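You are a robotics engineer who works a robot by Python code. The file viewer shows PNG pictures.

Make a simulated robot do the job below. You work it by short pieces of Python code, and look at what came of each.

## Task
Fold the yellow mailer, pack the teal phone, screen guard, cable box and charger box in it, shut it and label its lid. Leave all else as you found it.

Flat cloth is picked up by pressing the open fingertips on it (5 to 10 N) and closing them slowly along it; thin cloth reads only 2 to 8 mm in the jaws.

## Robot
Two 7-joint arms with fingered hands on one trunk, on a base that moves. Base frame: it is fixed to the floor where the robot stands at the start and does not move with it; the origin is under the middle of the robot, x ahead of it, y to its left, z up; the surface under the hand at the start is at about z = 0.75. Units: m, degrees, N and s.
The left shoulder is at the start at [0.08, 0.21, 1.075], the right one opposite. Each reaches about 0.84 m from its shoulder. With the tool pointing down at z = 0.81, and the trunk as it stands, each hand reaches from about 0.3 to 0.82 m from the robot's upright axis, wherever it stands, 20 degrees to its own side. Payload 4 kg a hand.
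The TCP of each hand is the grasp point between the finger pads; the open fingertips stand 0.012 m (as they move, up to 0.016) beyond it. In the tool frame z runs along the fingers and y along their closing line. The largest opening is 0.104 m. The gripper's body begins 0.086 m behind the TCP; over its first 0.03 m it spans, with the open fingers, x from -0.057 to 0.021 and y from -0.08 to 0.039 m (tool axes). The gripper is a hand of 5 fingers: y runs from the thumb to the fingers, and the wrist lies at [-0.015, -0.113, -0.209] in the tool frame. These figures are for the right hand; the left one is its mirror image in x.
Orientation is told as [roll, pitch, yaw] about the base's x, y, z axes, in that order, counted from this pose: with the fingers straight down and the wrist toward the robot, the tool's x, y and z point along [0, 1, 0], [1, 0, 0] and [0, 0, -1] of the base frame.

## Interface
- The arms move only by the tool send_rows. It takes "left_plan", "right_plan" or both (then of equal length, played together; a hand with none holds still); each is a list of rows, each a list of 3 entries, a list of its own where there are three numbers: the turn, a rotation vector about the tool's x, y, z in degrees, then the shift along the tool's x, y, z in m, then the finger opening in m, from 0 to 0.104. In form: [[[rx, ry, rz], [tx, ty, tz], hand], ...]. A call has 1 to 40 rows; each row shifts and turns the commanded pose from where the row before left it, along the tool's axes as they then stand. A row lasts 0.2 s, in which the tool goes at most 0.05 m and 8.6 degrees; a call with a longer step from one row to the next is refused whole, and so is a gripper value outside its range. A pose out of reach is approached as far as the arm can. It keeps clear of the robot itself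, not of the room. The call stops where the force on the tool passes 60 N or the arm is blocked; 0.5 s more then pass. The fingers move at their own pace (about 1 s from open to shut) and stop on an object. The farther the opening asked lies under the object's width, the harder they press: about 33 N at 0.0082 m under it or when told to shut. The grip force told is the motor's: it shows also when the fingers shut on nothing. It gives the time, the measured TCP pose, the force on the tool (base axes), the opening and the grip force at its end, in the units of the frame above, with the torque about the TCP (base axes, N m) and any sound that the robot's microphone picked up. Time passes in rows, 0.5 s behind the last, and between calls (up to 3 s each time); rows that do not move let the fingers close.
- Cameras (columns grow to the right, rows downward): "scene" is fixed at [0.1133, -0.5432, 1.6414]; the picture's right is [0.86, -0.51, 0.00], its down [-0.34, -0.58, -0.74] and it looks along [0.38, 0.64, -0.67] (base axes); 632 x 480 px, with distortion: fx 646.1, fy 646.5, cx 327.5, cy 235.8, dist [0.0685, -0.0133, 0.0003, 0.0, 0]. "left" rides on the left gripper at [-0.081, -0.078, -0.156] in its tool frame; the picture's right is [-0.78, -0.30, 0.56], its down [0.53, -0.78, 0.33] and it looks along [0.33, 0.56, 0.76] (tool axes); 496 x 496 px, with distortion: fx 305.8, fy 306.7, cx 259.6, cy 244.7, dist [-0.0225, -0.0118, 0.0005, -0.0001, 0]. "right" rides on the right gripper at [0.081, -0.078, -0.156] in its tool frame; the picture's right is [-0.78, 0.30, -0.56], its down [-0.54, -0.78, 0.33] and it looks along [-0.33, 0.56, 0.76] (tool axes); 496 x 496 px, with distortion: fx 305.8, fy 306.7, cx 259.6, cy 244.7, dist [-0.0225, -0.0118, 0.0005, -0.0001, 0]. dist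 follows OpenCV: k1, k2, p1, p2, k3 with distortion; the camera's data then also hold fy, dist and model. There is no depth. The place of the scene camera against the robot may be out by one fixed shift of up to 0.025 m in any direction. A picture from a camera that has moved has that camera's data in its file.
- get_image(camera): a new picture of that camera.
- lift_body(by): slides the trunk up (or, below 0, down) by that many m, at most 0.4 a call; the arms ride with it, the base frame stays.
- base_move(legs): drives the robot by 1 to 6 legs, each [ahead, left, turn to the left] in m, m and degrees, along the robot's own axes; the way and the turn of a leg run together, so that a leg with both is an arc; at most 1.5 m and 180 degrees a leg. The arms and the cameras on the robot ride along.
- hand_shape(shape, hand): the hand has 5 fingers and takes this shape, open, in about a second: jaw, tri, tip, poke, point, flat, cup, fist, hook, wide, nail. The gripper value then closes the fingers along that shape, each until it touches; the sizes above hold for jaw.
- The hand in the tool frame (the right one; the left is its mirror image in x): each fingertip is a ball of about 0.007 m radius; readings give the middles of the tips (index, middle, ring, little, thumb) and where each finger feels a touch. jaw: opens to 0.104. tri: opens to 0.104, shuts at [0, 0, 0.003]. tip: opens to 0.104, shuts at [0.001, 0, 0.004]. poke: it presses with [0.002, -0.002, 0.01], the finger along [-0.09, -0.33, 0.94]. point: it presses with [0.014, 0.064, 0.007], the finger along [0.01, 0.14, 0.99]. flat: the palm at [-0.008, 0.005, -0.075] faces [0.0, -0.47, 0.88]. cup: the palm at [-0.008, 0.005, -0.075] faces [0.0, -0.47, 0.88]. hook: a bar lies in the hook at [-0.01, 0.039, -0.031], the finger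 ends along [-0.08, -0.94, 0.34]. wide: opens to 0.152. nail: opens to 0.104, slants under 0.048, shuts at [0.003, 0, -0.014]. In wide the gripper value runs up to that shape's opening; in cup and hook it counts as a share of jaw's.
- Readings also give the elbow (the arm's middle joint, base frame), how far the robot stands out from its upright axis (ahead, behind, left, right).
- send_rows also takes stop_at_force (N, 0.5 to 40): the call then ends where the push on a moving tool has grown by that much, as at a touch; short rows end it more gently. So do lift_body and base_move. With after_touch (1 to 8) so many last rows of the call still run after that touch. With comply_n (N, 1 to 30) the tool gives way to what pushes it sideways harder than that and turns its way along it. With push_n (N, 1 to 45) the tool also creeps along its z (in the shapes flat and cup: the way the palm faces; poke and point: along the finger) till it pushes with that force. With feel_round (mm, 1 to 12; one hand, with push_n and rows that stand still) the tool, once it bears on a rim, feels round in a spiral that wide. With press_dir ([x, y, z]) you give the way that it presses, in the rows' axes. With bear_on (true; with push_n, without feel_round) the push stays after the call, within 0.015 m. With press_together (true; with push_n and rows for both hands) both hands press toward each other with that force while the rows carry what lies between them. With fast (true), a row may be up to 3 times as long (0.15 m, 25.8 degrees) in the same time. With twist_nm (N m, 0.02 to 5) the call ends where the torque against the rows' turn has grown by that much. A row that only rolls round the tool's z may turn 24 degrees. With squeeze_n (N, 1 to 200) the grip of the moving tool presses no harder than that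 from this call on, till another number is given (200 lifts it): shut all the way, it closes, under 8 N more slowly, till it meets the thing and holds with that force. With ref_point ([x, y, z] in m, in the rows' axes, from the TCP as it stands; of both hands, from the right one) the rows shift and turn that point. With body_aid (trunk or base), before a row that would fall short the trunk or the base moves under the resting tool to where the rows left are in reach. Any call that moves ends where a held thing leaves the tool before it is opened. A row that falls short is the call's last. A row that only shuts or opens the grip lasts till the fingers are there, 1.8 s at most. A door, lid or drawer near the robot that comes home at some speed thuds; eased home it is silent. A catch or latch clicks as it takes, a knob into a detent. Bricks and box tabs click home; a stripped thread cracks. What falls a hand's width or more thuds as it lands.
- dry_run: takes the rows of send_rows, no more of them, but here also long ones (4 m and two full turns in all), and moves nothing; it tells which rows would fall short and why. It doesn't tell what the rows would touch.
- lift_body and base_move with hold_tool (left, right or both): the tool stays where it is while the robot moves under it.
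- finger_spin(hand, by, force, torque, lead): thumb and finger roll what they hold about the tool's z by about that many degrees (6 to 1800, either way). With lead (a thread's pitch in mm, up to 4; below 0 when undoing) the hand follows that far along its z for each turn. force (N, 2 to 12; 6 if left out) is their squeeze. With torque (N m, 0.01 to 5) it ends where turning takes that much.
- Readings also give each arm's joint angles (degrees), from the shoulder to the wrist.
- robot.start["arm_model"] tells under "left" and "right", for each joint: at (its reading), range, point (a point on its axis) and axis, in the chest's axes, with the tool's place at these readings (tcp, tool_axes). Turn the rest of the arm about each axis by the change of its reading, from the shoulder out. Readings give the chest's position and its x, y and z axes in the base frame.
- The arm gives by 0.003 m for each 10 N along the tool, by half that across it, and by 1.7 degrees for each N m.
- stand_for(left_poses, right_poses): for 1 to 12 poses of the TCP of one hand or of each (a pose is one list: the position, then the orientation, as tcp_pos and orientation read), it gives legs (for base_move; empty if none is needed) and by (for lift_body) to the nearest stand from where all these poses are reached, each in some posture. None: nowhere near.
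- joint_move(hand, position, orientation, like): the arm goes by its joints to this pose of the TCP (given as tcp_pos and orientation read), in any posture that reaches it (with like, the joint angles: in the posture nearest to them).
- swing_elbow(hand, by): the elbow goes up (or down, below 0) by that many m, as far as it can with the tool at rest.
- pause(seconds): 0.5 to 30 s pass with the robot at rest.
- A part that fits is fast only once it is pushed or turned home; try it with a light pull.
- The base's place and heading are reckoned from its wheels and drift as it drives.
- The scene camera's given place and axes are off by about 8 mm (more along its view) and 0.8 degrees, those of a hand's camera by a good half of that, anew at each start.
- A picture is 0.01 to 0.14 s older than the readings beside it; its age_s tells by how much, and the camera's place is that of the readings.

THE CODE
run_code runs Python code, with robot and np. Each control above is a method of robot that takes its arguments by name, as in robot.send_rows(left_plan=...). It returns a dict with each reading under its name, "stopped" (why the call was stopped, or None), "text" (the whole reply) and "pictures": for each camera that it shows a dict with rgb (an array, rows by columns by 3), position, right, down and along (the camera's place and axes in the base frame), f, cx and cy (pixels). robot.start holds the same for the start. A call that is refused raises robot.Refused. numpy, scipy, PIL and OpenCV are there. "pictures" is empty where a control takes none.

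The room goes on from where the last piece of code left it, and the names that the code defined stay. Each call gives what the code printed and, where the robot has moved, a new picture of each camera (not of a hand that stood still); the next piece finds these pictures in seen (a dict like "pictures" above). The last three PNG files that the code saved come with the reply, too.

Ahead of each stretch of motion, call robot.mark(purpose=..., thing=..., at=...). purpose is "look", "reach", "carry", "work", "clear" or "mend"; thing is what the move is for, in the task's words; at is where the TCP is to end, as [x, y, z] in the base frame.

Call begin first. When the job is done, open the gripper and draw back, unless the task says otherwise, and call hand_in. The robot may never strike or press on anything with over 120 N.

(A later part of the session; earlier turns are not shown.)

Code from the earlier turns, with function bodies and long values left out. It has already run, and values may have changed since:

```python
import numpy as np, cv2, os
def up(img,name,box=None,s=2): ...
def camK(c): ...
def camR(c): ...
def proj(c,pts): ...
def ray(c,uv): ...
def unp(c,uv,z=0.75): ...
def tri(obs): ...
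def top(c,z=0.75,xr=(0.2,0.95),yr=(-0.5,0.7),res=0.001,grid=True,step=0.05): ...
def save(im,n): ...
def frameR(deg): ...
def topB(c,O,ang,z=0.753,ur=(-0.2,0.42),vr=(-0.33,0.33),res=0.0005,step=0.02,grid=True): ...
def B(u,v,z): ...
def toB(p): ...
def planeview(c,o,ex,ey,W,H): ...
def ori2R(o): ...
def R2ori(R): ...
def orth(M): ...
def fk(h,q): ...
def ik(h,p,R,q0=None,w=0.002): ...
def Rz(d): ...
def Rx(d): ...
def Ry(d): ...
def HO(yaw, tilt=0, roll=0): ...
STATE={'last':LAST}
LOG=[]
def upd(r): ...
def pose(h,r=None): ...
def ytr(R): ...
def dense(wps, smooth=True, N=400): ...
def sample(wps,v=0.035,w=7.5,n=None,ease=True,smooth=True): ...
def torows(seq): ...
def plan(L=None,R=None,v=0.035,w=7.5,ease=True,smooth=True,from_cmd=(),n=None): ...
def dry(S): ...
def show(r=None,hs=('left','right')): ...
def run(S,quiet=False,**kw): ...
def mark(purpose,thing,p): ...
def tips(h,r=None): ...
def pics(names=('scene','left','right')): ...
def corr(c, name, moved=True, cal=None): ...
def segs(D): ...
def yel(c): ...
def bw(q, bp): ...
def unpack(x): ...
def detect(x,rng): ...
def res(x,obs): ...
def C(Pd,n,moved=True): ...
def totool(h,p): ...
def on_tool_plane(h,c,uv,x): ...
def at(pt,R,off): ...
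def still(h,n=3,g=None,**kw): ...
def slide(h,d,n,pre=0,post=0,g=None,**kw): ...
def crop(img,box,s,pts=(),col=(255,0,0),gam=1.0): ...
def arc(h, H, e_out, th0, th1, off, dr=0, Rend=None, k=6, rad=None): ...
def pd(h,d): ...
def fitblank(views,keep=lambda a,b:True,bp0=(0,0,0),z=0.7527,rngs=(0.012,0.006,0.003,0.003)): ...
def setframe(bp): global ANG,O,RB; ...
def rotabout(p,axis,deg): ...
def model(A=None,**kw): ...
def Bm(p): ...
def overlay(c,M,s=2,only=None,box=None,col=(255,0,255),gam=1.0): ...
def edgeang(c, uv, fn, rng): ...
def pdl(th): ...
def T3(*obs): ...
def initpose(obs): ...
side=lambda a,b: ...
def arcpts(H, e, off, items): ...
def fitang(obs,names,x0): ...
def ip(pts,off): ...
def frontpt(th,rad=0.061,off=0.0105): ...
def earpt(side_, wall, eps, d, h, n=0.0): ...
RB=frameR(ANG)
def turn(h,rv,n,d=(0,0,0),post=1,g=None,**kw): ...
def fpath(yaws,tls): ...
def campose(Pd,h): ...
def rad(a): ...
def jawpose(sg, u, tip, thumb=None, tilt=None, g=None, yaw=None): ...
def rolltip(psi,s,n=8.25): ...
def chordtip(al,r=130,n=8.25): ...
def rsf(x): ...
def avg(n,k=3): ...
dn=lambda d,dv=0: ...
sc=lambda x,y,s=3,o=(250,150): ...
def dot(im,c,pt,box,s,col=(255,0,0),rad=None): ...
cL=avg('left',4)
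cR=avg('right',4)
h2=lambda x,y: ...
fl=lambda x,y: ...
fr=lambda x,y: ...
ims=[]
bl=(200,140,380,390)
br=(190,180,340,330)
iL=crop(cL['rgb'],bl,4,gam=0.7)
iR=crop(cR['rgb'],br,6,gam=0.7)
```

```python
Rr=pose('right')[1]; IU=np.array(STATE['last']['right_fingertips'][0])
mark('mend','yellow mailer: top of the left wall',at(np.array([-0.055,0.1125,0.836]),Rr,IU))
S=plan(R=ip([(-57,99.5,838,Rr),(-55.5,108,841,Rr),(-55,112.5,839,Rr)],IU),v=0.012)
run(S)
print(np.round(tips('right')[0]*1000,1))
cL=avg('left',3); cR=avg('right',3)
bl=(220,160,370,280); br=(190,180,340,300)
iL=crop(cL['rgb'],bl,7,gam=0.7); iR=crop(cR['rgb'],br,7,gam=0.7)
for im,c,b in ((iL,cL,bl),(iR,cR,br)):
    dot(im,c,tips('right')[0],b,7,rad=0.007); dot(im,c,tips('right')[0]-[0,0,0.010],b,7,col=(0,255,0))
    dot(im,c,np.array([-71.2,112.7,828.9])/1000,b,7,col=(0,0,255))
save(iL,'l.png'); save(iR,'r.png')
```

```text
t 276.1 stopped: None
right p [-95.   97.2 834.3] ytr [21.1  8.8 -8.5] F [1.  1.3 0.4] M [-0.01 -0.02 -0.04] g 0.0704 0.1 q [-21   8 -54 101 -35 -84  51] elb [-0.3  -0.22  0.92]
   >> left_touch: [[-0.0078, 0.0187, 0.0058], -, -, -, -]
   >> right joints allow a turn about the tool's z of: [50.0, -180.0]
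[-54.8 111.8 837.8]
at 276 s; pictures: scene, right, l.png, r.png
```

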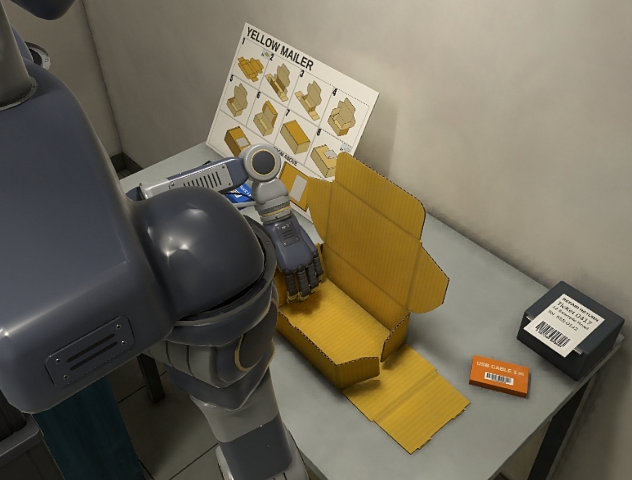

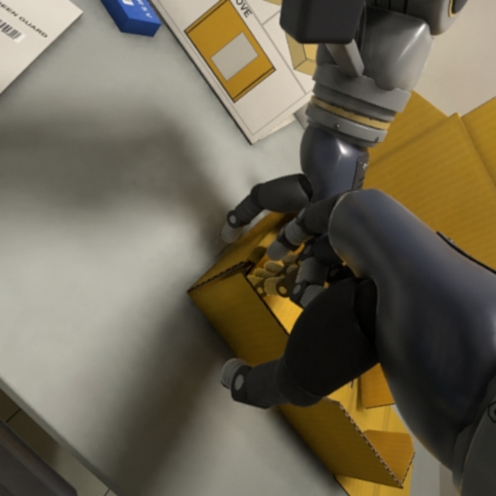

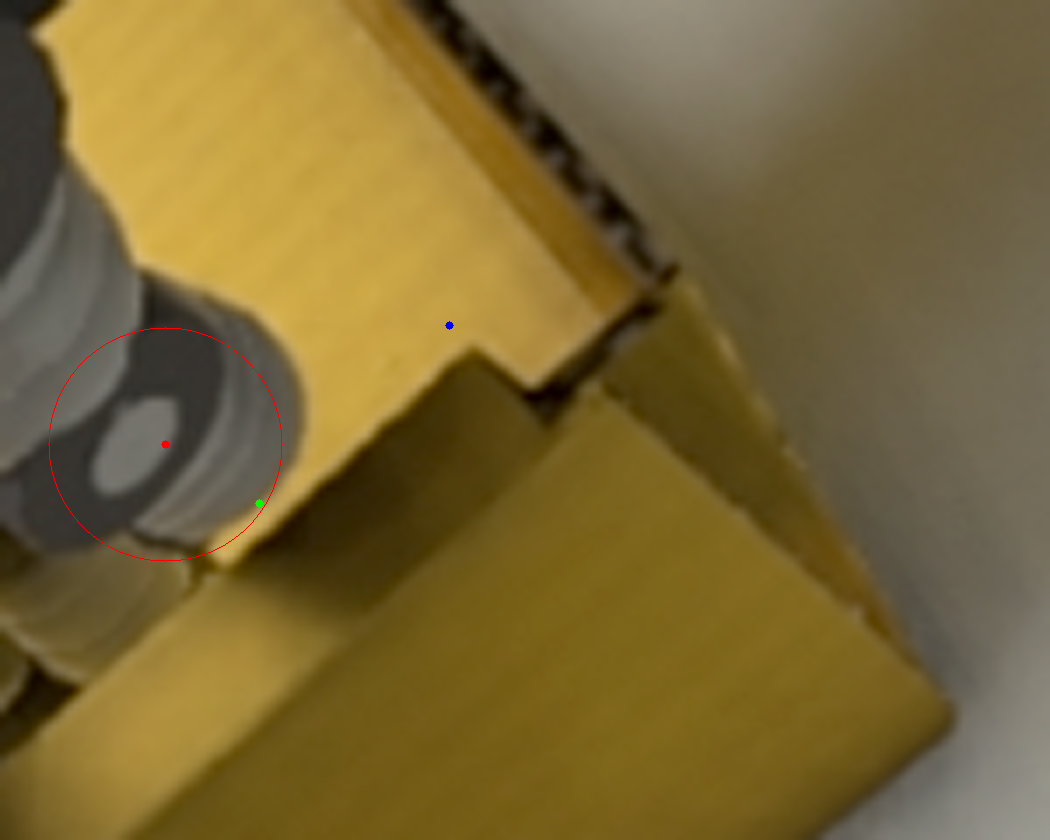

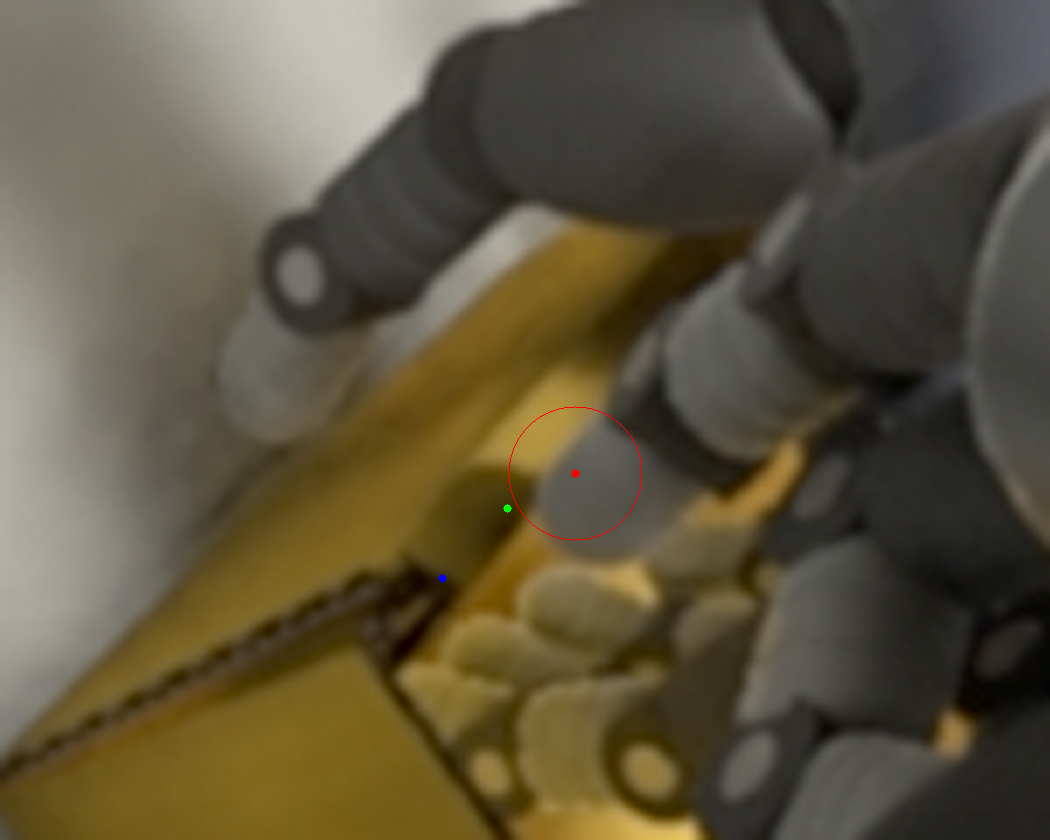

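```python
mark('work','yellow mailer: top of the left wall',at(np.array([-0.055,0.1133,0.833]),Rr,IU))
slide('right',(0,0.0015,0),1,post=4,push_n=16,bear_on=True,press=(0,0,-1))
print(np.round(tips('right')[0]*1000,1)); show(hs=('left',))
def look2(bl=(220,160,370,280),br=(190,180,340,300),s=7):
    global cL,cR
    cL=avg('left',3); cR=avg('right',3)
    iL=crop(cL['rgb'],bl,s,gam=0.7); iR=crop(cR['rgb'],br,s,gam=0.7)
    for im,c,b in ((iL,cL,bl),(iR,cR,br)):
        dot(im,c,tips('right')[0],b,s,rad=0.007)
        dot(im,c,np.array([-71.2,112.7,828.9])/1000,b,s,col=(0,0,255))
    save(iL,'l.png'); save(iR,'r.png')
look2()
```

```text
t 277.6 stopped: None
right p [-96.2  98.8 810.3] ytr [21.   9.1 -8.5] F [ 0.2 -1.4  0.7] M [ 0.02 -0.05 -0.09] g 0.0701 0.1 q [-21   6 -54  97 -37 -80  53] elb [-0.3  -0.22  0.92]
   >> left_mean force: [-0.19, 0.85, 0.39]
   >> left_touch: [-, -, [0.0289, 0.0145, 0.0023], -, [-0.0006, -0.0117, 0.0014]]
   >> right_mean force: [0.09, -1.37, 1.08]
   >> right_still pressing with: 16
   >> right_touch: [[0.0071, 0.0499, -0.0099], -, -, -, -]
   >> right joints allow a turn about the tool's z of: [70.0, -170.0]
[-56.  113.3 814. ]
t 277.6 stopped: None
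left p [-10.9 108.  772.2] ytr [-99.1  -1.9   0. ] F [0.1 0.6 1. ] M [ 0.   -0.03 -0.03] g 0.0264 2.2 q [ 41  22 -57  82  54 -91 -84] elb [-0.27  0.29  0.94]
   >> left_mean force: [-0.19, 0.85, 0.39]
   >> left_touch: [-, -, [0.0289, 0.0145, 0.0023], -, [-0.0006, -0.0117, 0.0014]]
   >> right_mean force: [0.09, -1.37, 1.08]
   >> right_still pressing with: 16
   >> right_touch: [[0.0071, 0.0499, -0.0099], -, -, -, -]
   >> right joints allow a turn about the tool's z of: [70.0, -170.0]
at 278 s; pictures: scene, right, left, l.png, r.png
```

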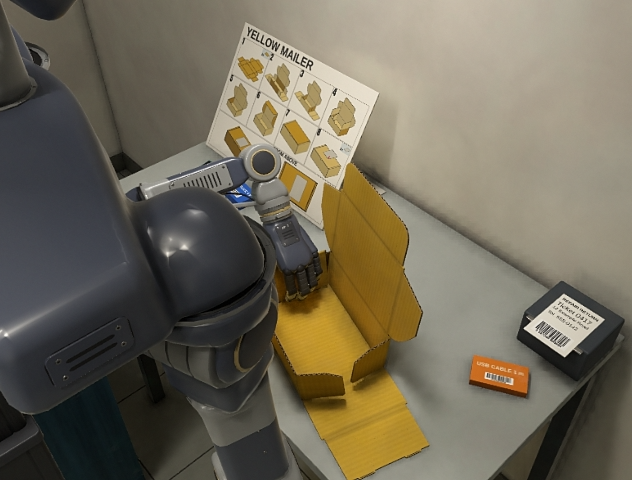

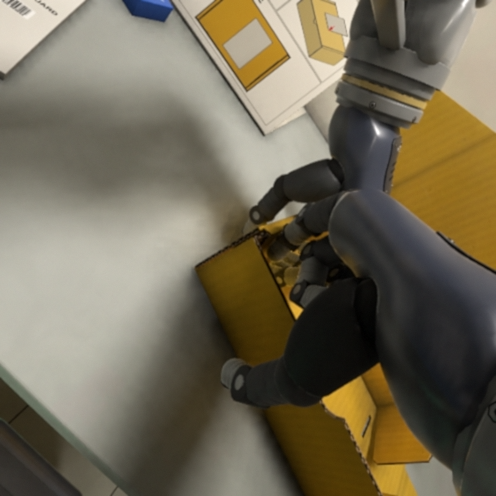

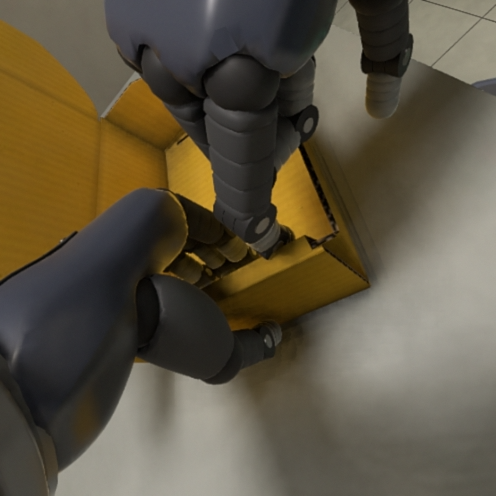

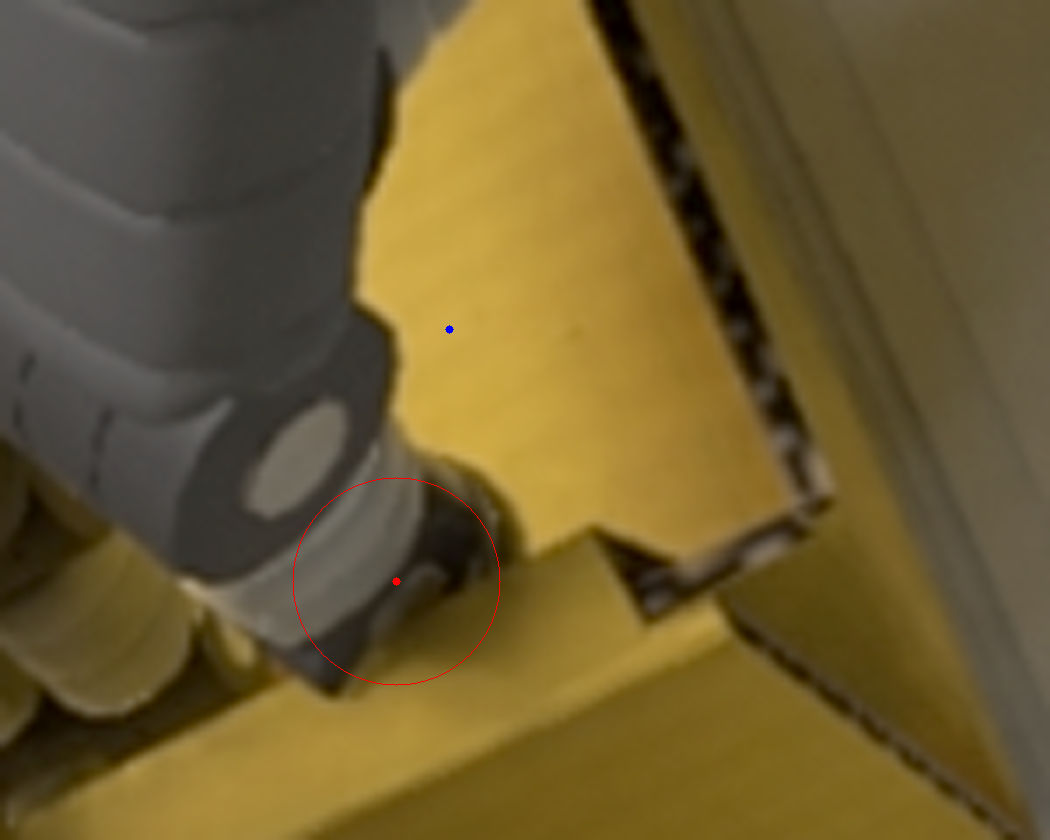

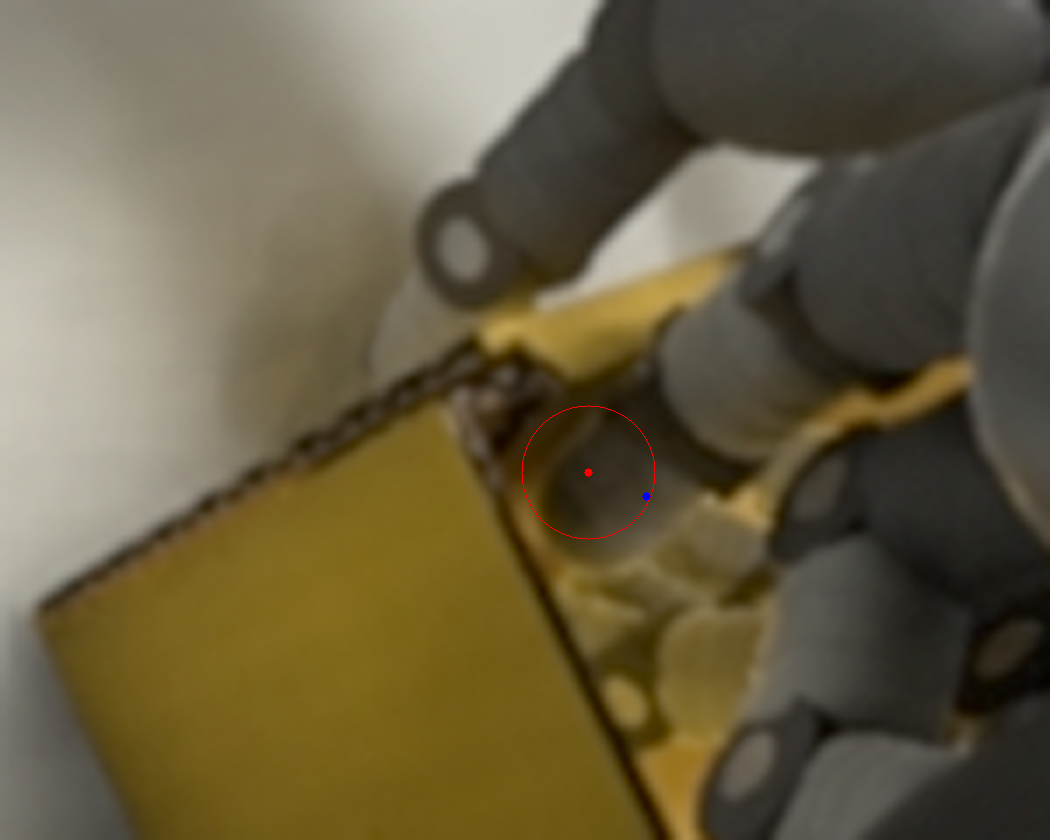

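```python
cS=avg('scene',4)
save(crop(cS['rgb'],(250,150,500,480),3),'s.png')
save(crop(cL['rgb'],(0,0,496,496),2),'l.png')
save(crop(cR['rgb'],(0,0,496,496),2),'r.png')
print(STATE['last']['left_fingertips'])
am=robot.start['arm_model']
for h in ('left','right'):
    print(h,[j['range'] for j in am[h]['joints']] if 'joints' in am[h] else am[h])
```

```text
[[-0.0051, 0.0183, 0.0039], [0.0114, 0.0203, 0.0043], [0.027, 0.0196, -0.0003], [0.0428, 0.0185, -0.0122], [-0.0001, -0.0188, 0.0028]]
left {'at': [30.63, 51.03, -19.23, 106.4, 25.3, -115.13, 5.94], 'range': [[-107.0, 107.0], [-66.0, 124.0], [-147.0, 147.0], [2.0, 147.0], [-164.0, 164.0], [-115.0, 115.0], [-172.0, 172.0]], 'point': [[0.077, 0.2092, 0.0704], [0.0772, 0.2093, 0.0004], [0.1376, 0.245, -0.056], [0.2649, 0.3279, -0.2023], [0.2923, 0.3111, -0.1097], [0.3862, 0.2919, 0.0704], [0.4285, 0.292, 0.0147]], 'axis': [[-0.0026, -0.0007, 1.0], [0.5095, -0.8604, 0.0007], [-0.6706, -0.3966, 0.6269], [0.3035, -0.9178, -0.256], [-0.46, 0.0941, -0.8829], [-0.0822, -0.9946, -0.0632], [-0.6051, -0.0006, 0.7962]], 'slides': [False, False, False, False, False, False, False], 'tcp': [0.5005, 0.2771, -0.1384], 'tool_axes': [[-0.0001, 1.0, 0.0007], [1.0, 0.0001, 0.0041], [0.0041, 0.0007, -1.0]]}
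right {'at': [-21.33, 38.65, 7.98, 114.15, -14.44, -115.11, 2.94], 'range': [[-107.0, 107.0], [-66.0, 124.0], [-147.0, 147.0], [2.0, 147.0], [-164.0, 164.0], [-115.0, 115.0], [-172.0, 172.0]], 'point': [[0.077, -0.2108, 0.0702], [0.0772, -0.2107, 0.0002], [0.1298, -0.1903, -0.07], [0.237, -0.1455, -0.2461], [0.2645, -0.1465, -0.1519], [0.3589, -0.1373, 0.0286], [0.4013, -0.1373, -0.0271]], 'axis': [[0.0026, 0.0007, -1.0], [0.3637, -0.9315, 0.0003], [0.5838, 0.2277, -0.7793], [0.2594, -0.9619, -0.0867], [0.4631, 0.0451, 0.8851], [0.0398, -0.9988, 0.0301], [0.6052, 0.0001, -0.7961]], 'slides': [False, False, False, False, False, False, False], 'tcp': [0.4733, -0.1222, -0.1801], 'tool_axes': [[0.001, 1.0, 0.0009], [1.0, -0.001, 0.0042], [0.0042, 0.0009, -1.0]]}
at 278 s; pictures: s.png, l.png, r.png
```

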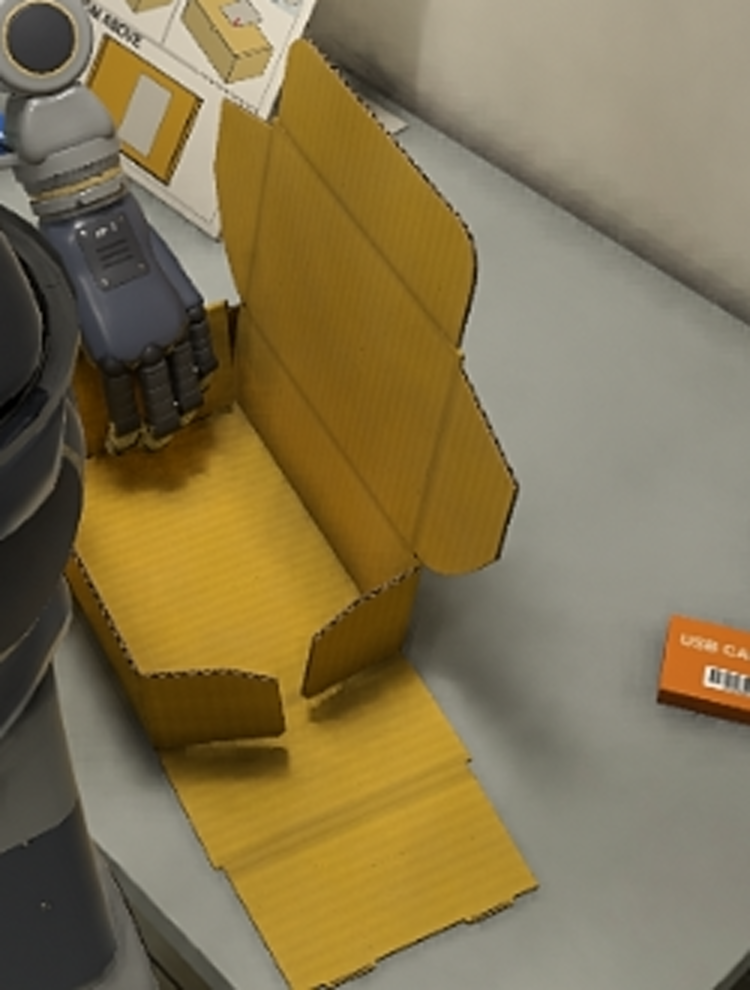

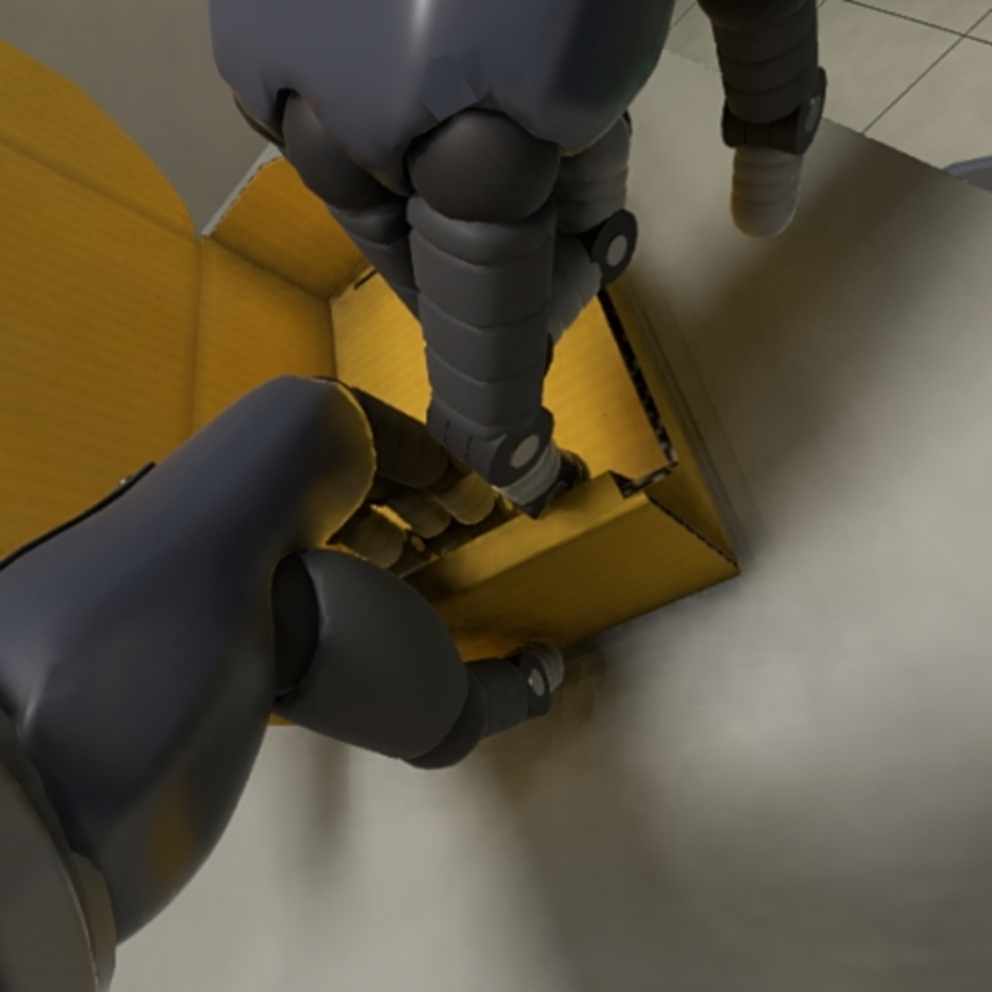

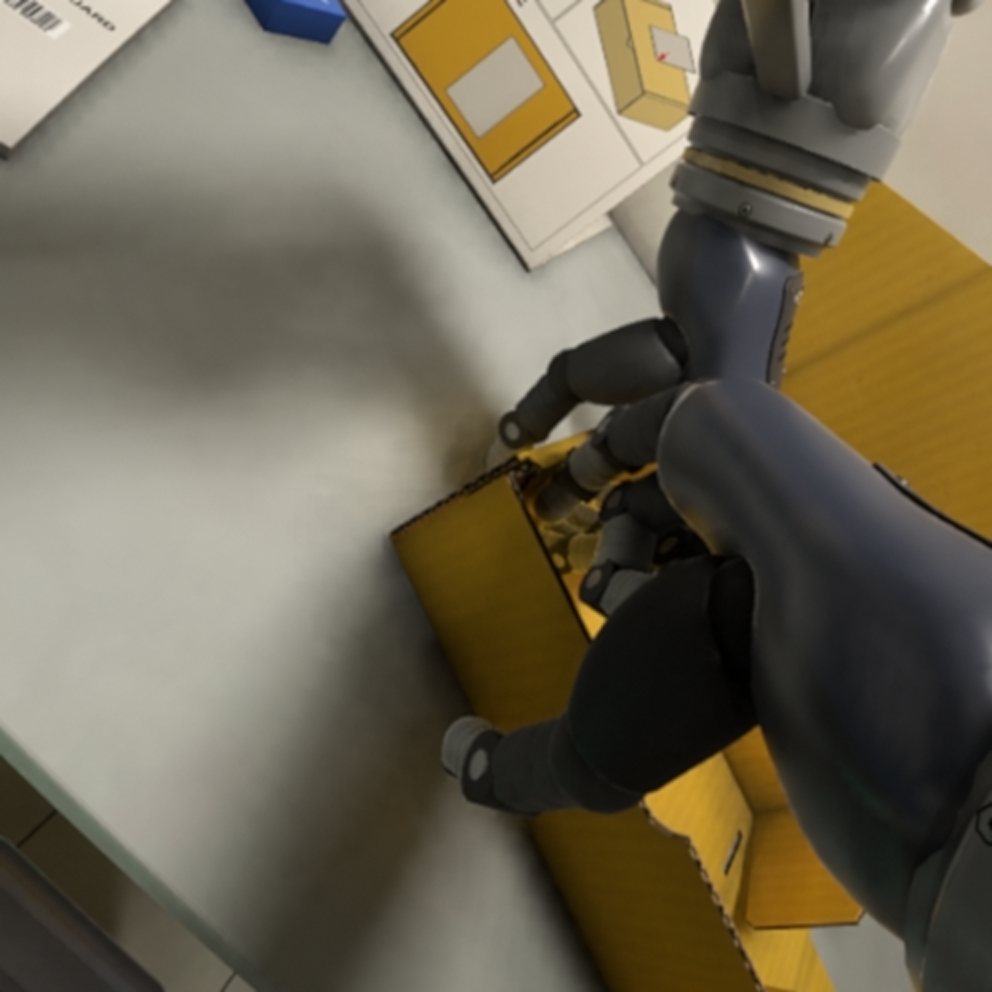

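```python
obs=[(cL,(-0.0745,0.118),h2(739,570)),(cR,(-0.0745,0.118),h2(391,537)),(cS,(-0.0745,-0.118),sc(160,752)),(cS,(0.0745,-0.118),sc(403,655)),(cS,(-0.075,-0.191),sc(213,868)),(cS,(0.075,-0.191),sc(470,760))]
bp=initpose(obs); setframe(bp)
M=model(back=84)
save(overlay(cS,M,3,box=(250,150,500,480)),'s.png'); save(overlay(cL,M,2,only=['base','front','sL','tL','slot']),'l.png'); save(overlay(cR,M,2,only=['base','front','sL','tL','slot']),'r.png')
show(); print(np.round(tips('left')*1000,1)); print(np.round(tips('right')*1000,1))
```

```text
init [-32.8   1.1] -15.67 [-0.3 -1.2 -1.6 -4.   0.2  2.3  0.3  1.2  1.6  1.3  0.7  0.4]
frame [0.4618933  0.09266434] -4.714293692360734
t 277.6 stopped: None
left p [ -7.8 108.9 772.2] ytr [-83.4  -1.9   0. ] F [-0.   0.6  1. ] M [ 0.01 -0.03 -0.03] g 0.0264 2.2 q [ 41  22 -57  82  54 -91 -84] elb [-0.3   0.21  0.94]
right p [-87.4  76.9 810.3] ytr [36.7  9.1 -8.5] F [ 0.6 -1.3  0.7] M [ 0.03 -0.05 -0.09] g 0.0701 0.1 q [-21   6 -54  97 -37 -80  53] elb [-0.2  -0.29  0.92]
   >> left_mean force: [-0.19, 0.85, 0.39]
   >> left_touch: [-, -, [0.0289, 0.0145, 0.0023], -, [-0.0006, -0.0117, 0.0014]]
   >> right_mean force: [0.09, -1.37, 1.08]
   >> right_still pressing with: 16
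   >> right_touch: [[0.0071, 0.0499, -0.0099], -, -, -, -]
   >> right joints allow a turn about the tool's z of: [70.0, -170.0]
[[-10.7  90.2 767.7]
 [  5.9  90.2 767.2]
 [ 21.3  92.5 771.8]
 [ 36.9  95.  783.8]
 [-10.  127.6 770. ]]
[[ -52.6  101.8  814. ]
 [ -95.6   68.1  856.8]
 [ -90.6   54.7  866.3]
 [ -85.4   43.5  874.3]
 [-122.    52.5  801.9]]
at 278 s; pictures: s.png, l.png, r.png
```

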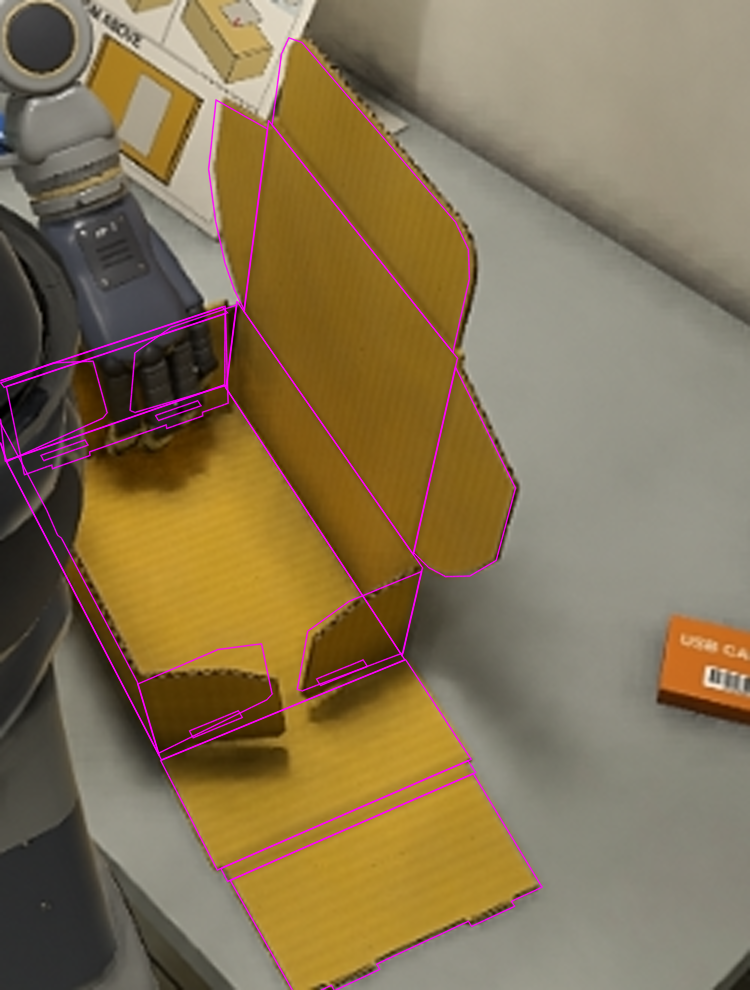

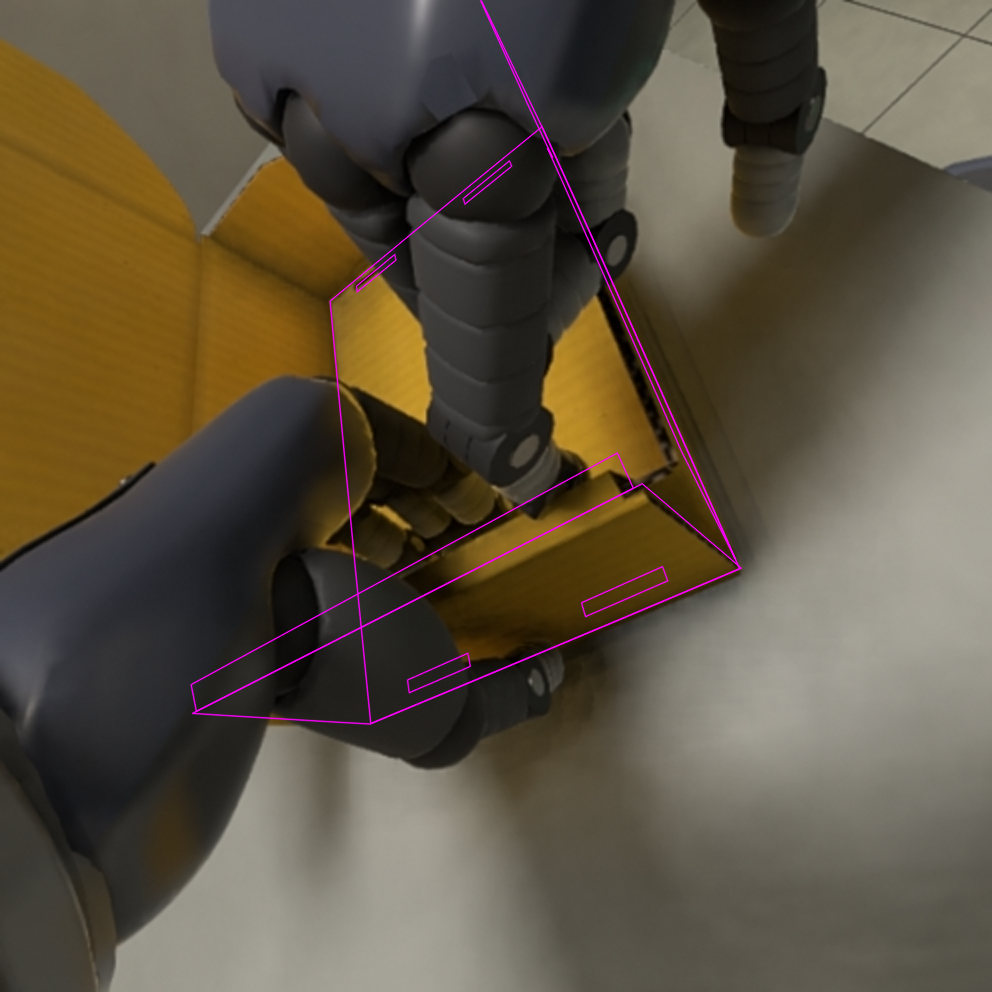

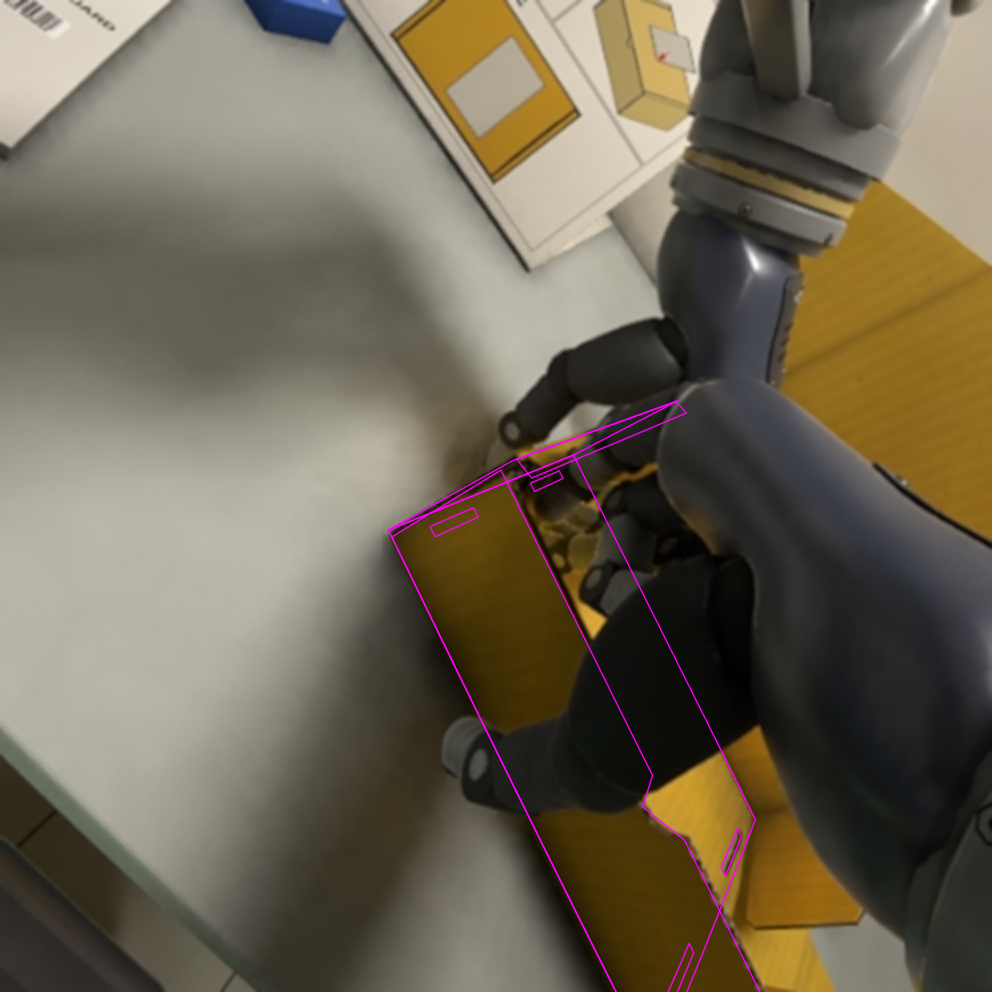

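```python
Rr=pose('right')[1]; Ra=HO(40,0,0)
mark('mend','yellow mailer: hold its floor',(-0.005,-0.035,0.762))
wp=[(np.array([-86,70,828])/1000,Rr),(np.array([-74,42,860])/1000,HO(38,3,-4)),(np.array([-25,-15,856])/1000,Ra),(np.array([-6,-34,812])/1000,Ra),(np.array([-5,-35,768])/1000,Ra)]
S=plan(R=wp,v=0.032); dry(S)
run(S)
print(np.round(tips('right')*1000,1)); show(hs=('left',))
```

```text
9 rows; every row is in reach
right fingertips at the last pose, as now bent (base frame): [[0.489, 0.082, 0.766], [0.457, 0.048, 0.816], [0.463, 0.033, 0.824], [0.47, 0.023, 0.83], [0.419, 0.033, 0.767]]
t 279.8 stopped: None
right p [ -3.5 -35.4 767.7] ytr [40.  -0.2 -0. ] F [-0.7  0.1 -0.3] M [-0.    0.01  0.01] g 0.0702 0.0 q [  1 -13 -28 106  -7 -57   2] elb [-0.31 -0.32  0.94]
   >> left_touch: [-, [0.0126, 0.0132, 0.005], [0.0281, 0.0132, 0.0025], -, -]
   >> right joints allow a turn about the tool's z of: [90.0, -220.0]
[[ 2.950e+01 -8.200e+00  7.644e+02]
 [-8.000e-01 -4.510e+01  8.146e+02]
 [ 7.100e+00 -5.820e+01  8.225e+02]
 [ 1.470e+01 -6.910e+01  8.289e+02]
 [-3.730e+01 -6.210e+01  7.665e+02]]
t 279.8 stopped: None
left p [ -7.8 108.8 772.1] ytr [-83.4  -1.9   0. ] F [-0.6  0.3  1. ] M [-0.03 -0.02 -0.01] g 0.0268 0.1 q [ 41  22 -57  82  54 -91 -84] elb [-0.3   0.21  0.94]
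   >> left_touch: [-, [0.0126, 0.0132, 0.005], [0.0281, 0.0132, 0.0025], -, -]
   >> right joints allow a turn about the tool's z of: [90.0, -220.0]
at 280 s; pictures: scene, right
```

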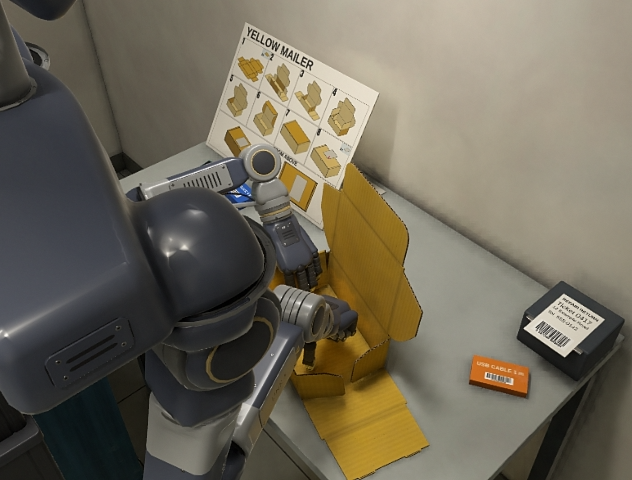

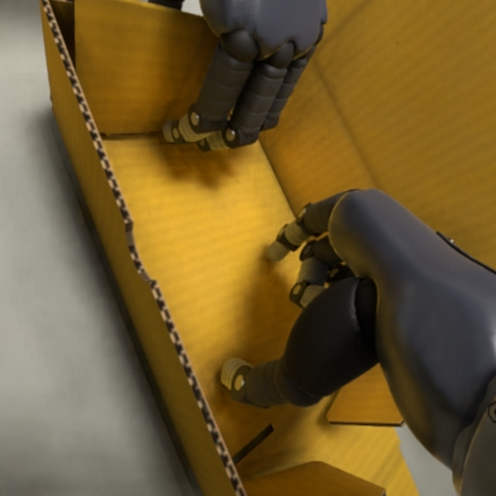

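```python
mark('work','yellow mailer: hold its floor',(-0.0035,-0.035,0.761))
ax=np.array([np.sin(np.radians(40)),-np.cos(np.radians(40)),0])*1.5
turn('right',ax,1,post=5,push_n=18,bear_on=True,press=(0,0,-1))
print(np.round(tips('right')*1000,1)[[0,4]])
cR=avg('right',4); cL=avg('left',4); cS=avg('scene',3)
M=model(back=84)
br=(30,0,340,200)
save(crop(cR['rgb'],br,4,gam=0.7),'r.png'); save(overlay(cR,M,4,box=br,only=['base','slot','sL','front'],gam=0.7),'r2.png')
save(overlay(cL,M,2,only=['base','front','sL','slot']),'l.png')
```

```text
t 281.5 stopped: None
right p [ -2.7 -34.9 764. ] ytr [40.   0.4  0.1] F [-3.  -0.8 18. ] M [-0.54  0.72 -0.07] g 0.0702 0.1 q [  1 -13 -27 105  -7 -56   2] elb [-0.3  -0.32  0.93]
   >> left_mean force: [-0.17, -0.69, 0.22]
   >> left_touch: [-, [0.0117, 0.0134, 0.0049], [0.0285, 0.0141, 0.0018], -, -]
   >> right_mean force: [-1.09, 0.75, 16.78]
   >> right_still pressing with: 18
   >> right_touch: [-, -, -, -, [0.002, -0.0489, 0.01]]
   >> right joints allow a turn about the tool's z of: [100.0, -220.0]
[[ 30.3  -7.7 761.1]
 [-35.6 -63.2 762.3]]
at 282 s; pictures: scene, right, r.png, r2.png, l.png
```

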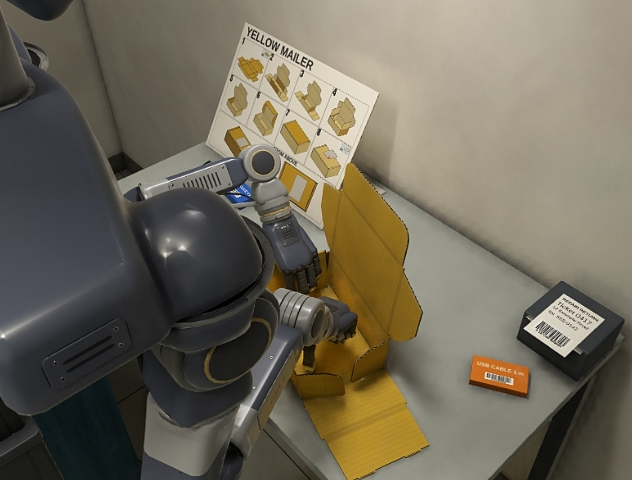

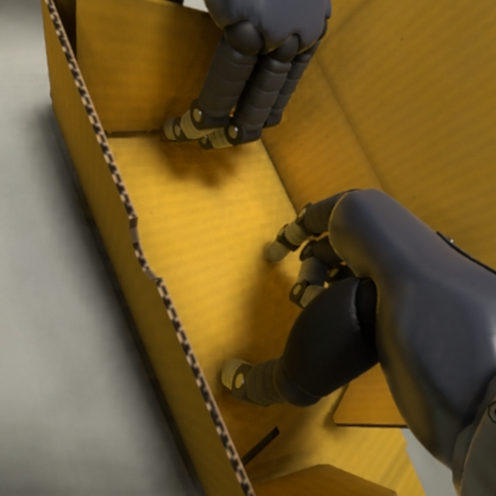

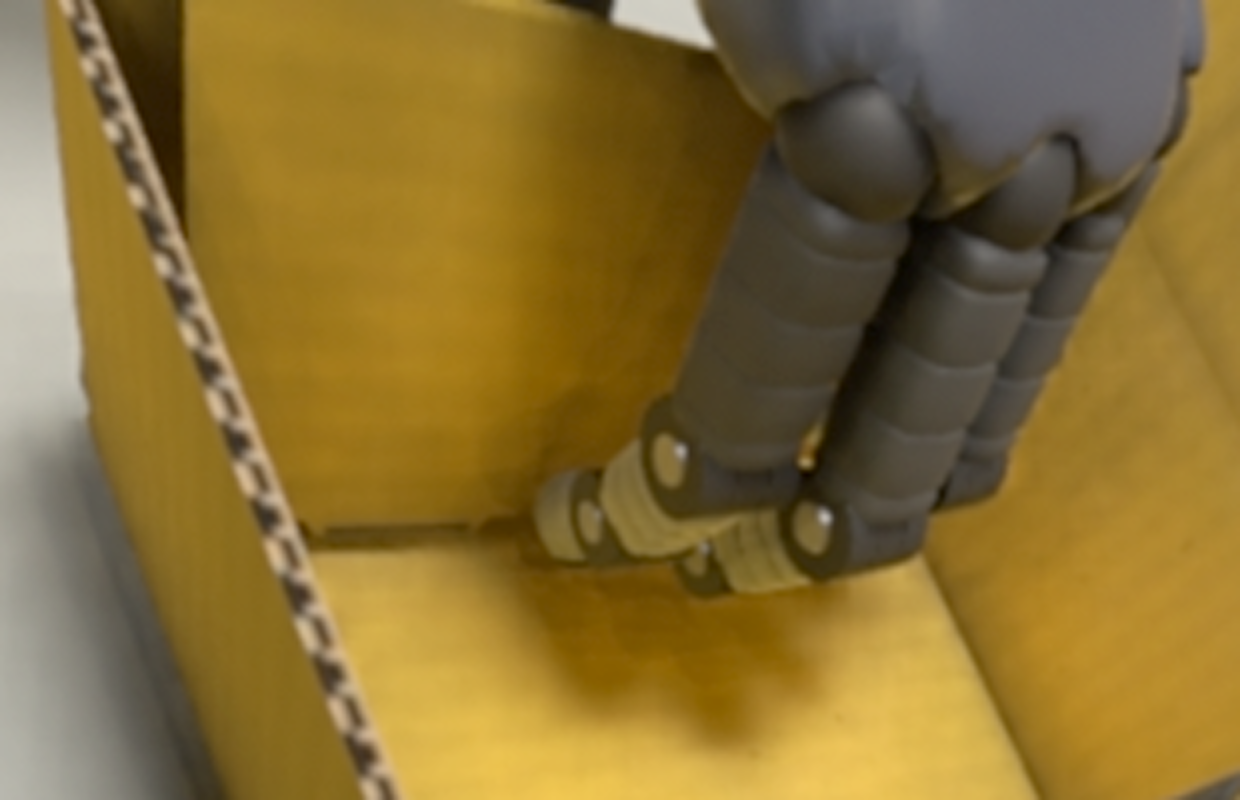

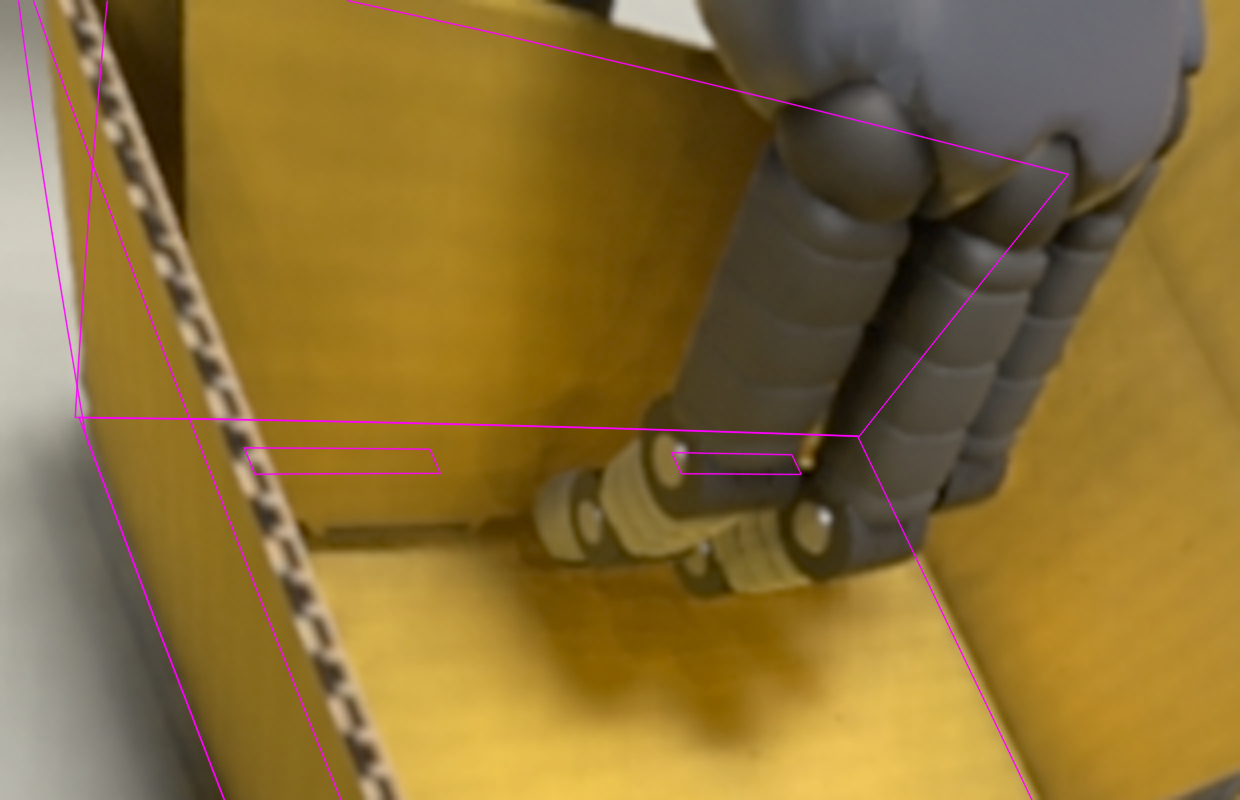

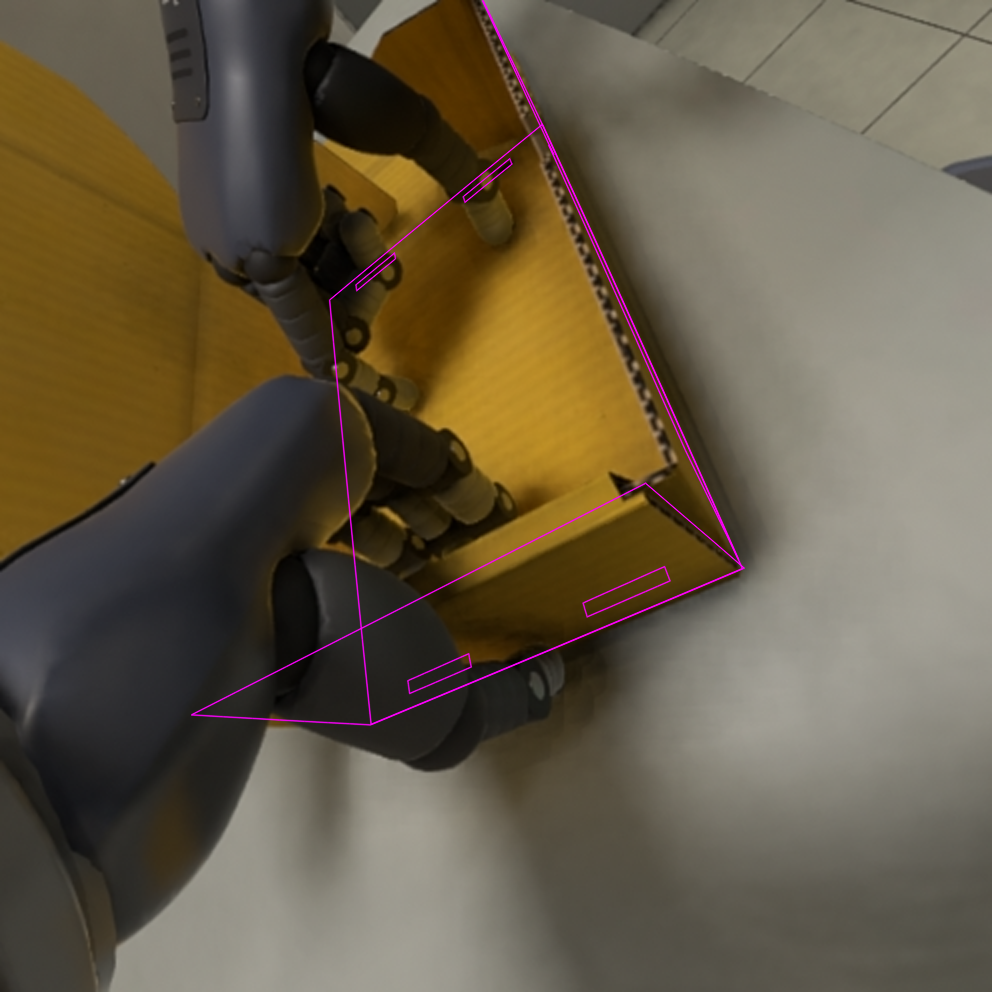

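```python
def toolplane(c,h,uv,x):
    p,R=pose(h); o=R.T@(toB(np.array(c['position']))-p); d=(ray(c,uv)@RB)@R
    t=(x-o[0])/d[:,0]; return o+d*t[:,None]
bl=(70,0,270,220); s=5
im=crop(cL['rgb'],bl,s,gam=0.6)
p,R=pose('right')
for x in (0.012,):
    for y in np.arange(-0.06,0.061,0.01):
        pts=np.array([p+R@np.array([x,y,z]) for z in (-0.13,0.01)]); uv=(proj(cL,Bm(pts))+.5-bl[:2])*s
        cv2.line(im,tuple(uv[0].astype(int)),tuple(uv[1].astype(int)),(0,255,255) if abs(y)>1e-4 else (255,0,0),1); cv2.putText(im,'%d'%round(y*1000),tuple(uv[1].astype(int)),0,0.5,(255,0,0),1)
    for z in np.arange(-0.12,0.011,0.01):
        pts=np.array([p+R@np.array([x,y,z]) for y in (-0.06,0.06)]); uv=(proj(cL,Bm(pts))+.5-bl[:2])*s
        cv2.line(im,tuple(uv[0].astype(int)),tuple(uv[1].astype(int)),(0,255,255),1); cv2.putText(im,'%d'%round(z*1000),tuple(uv[0].astype(int)),0,0.5,(255,0,0),1)
save(im,'l.png')
print(R.T@(toB(np.array(cL['position']))-p))
```

```text
[ 0.22179815  0.05870732 -0.16366745]
at 282 s; pictures: l.png
```

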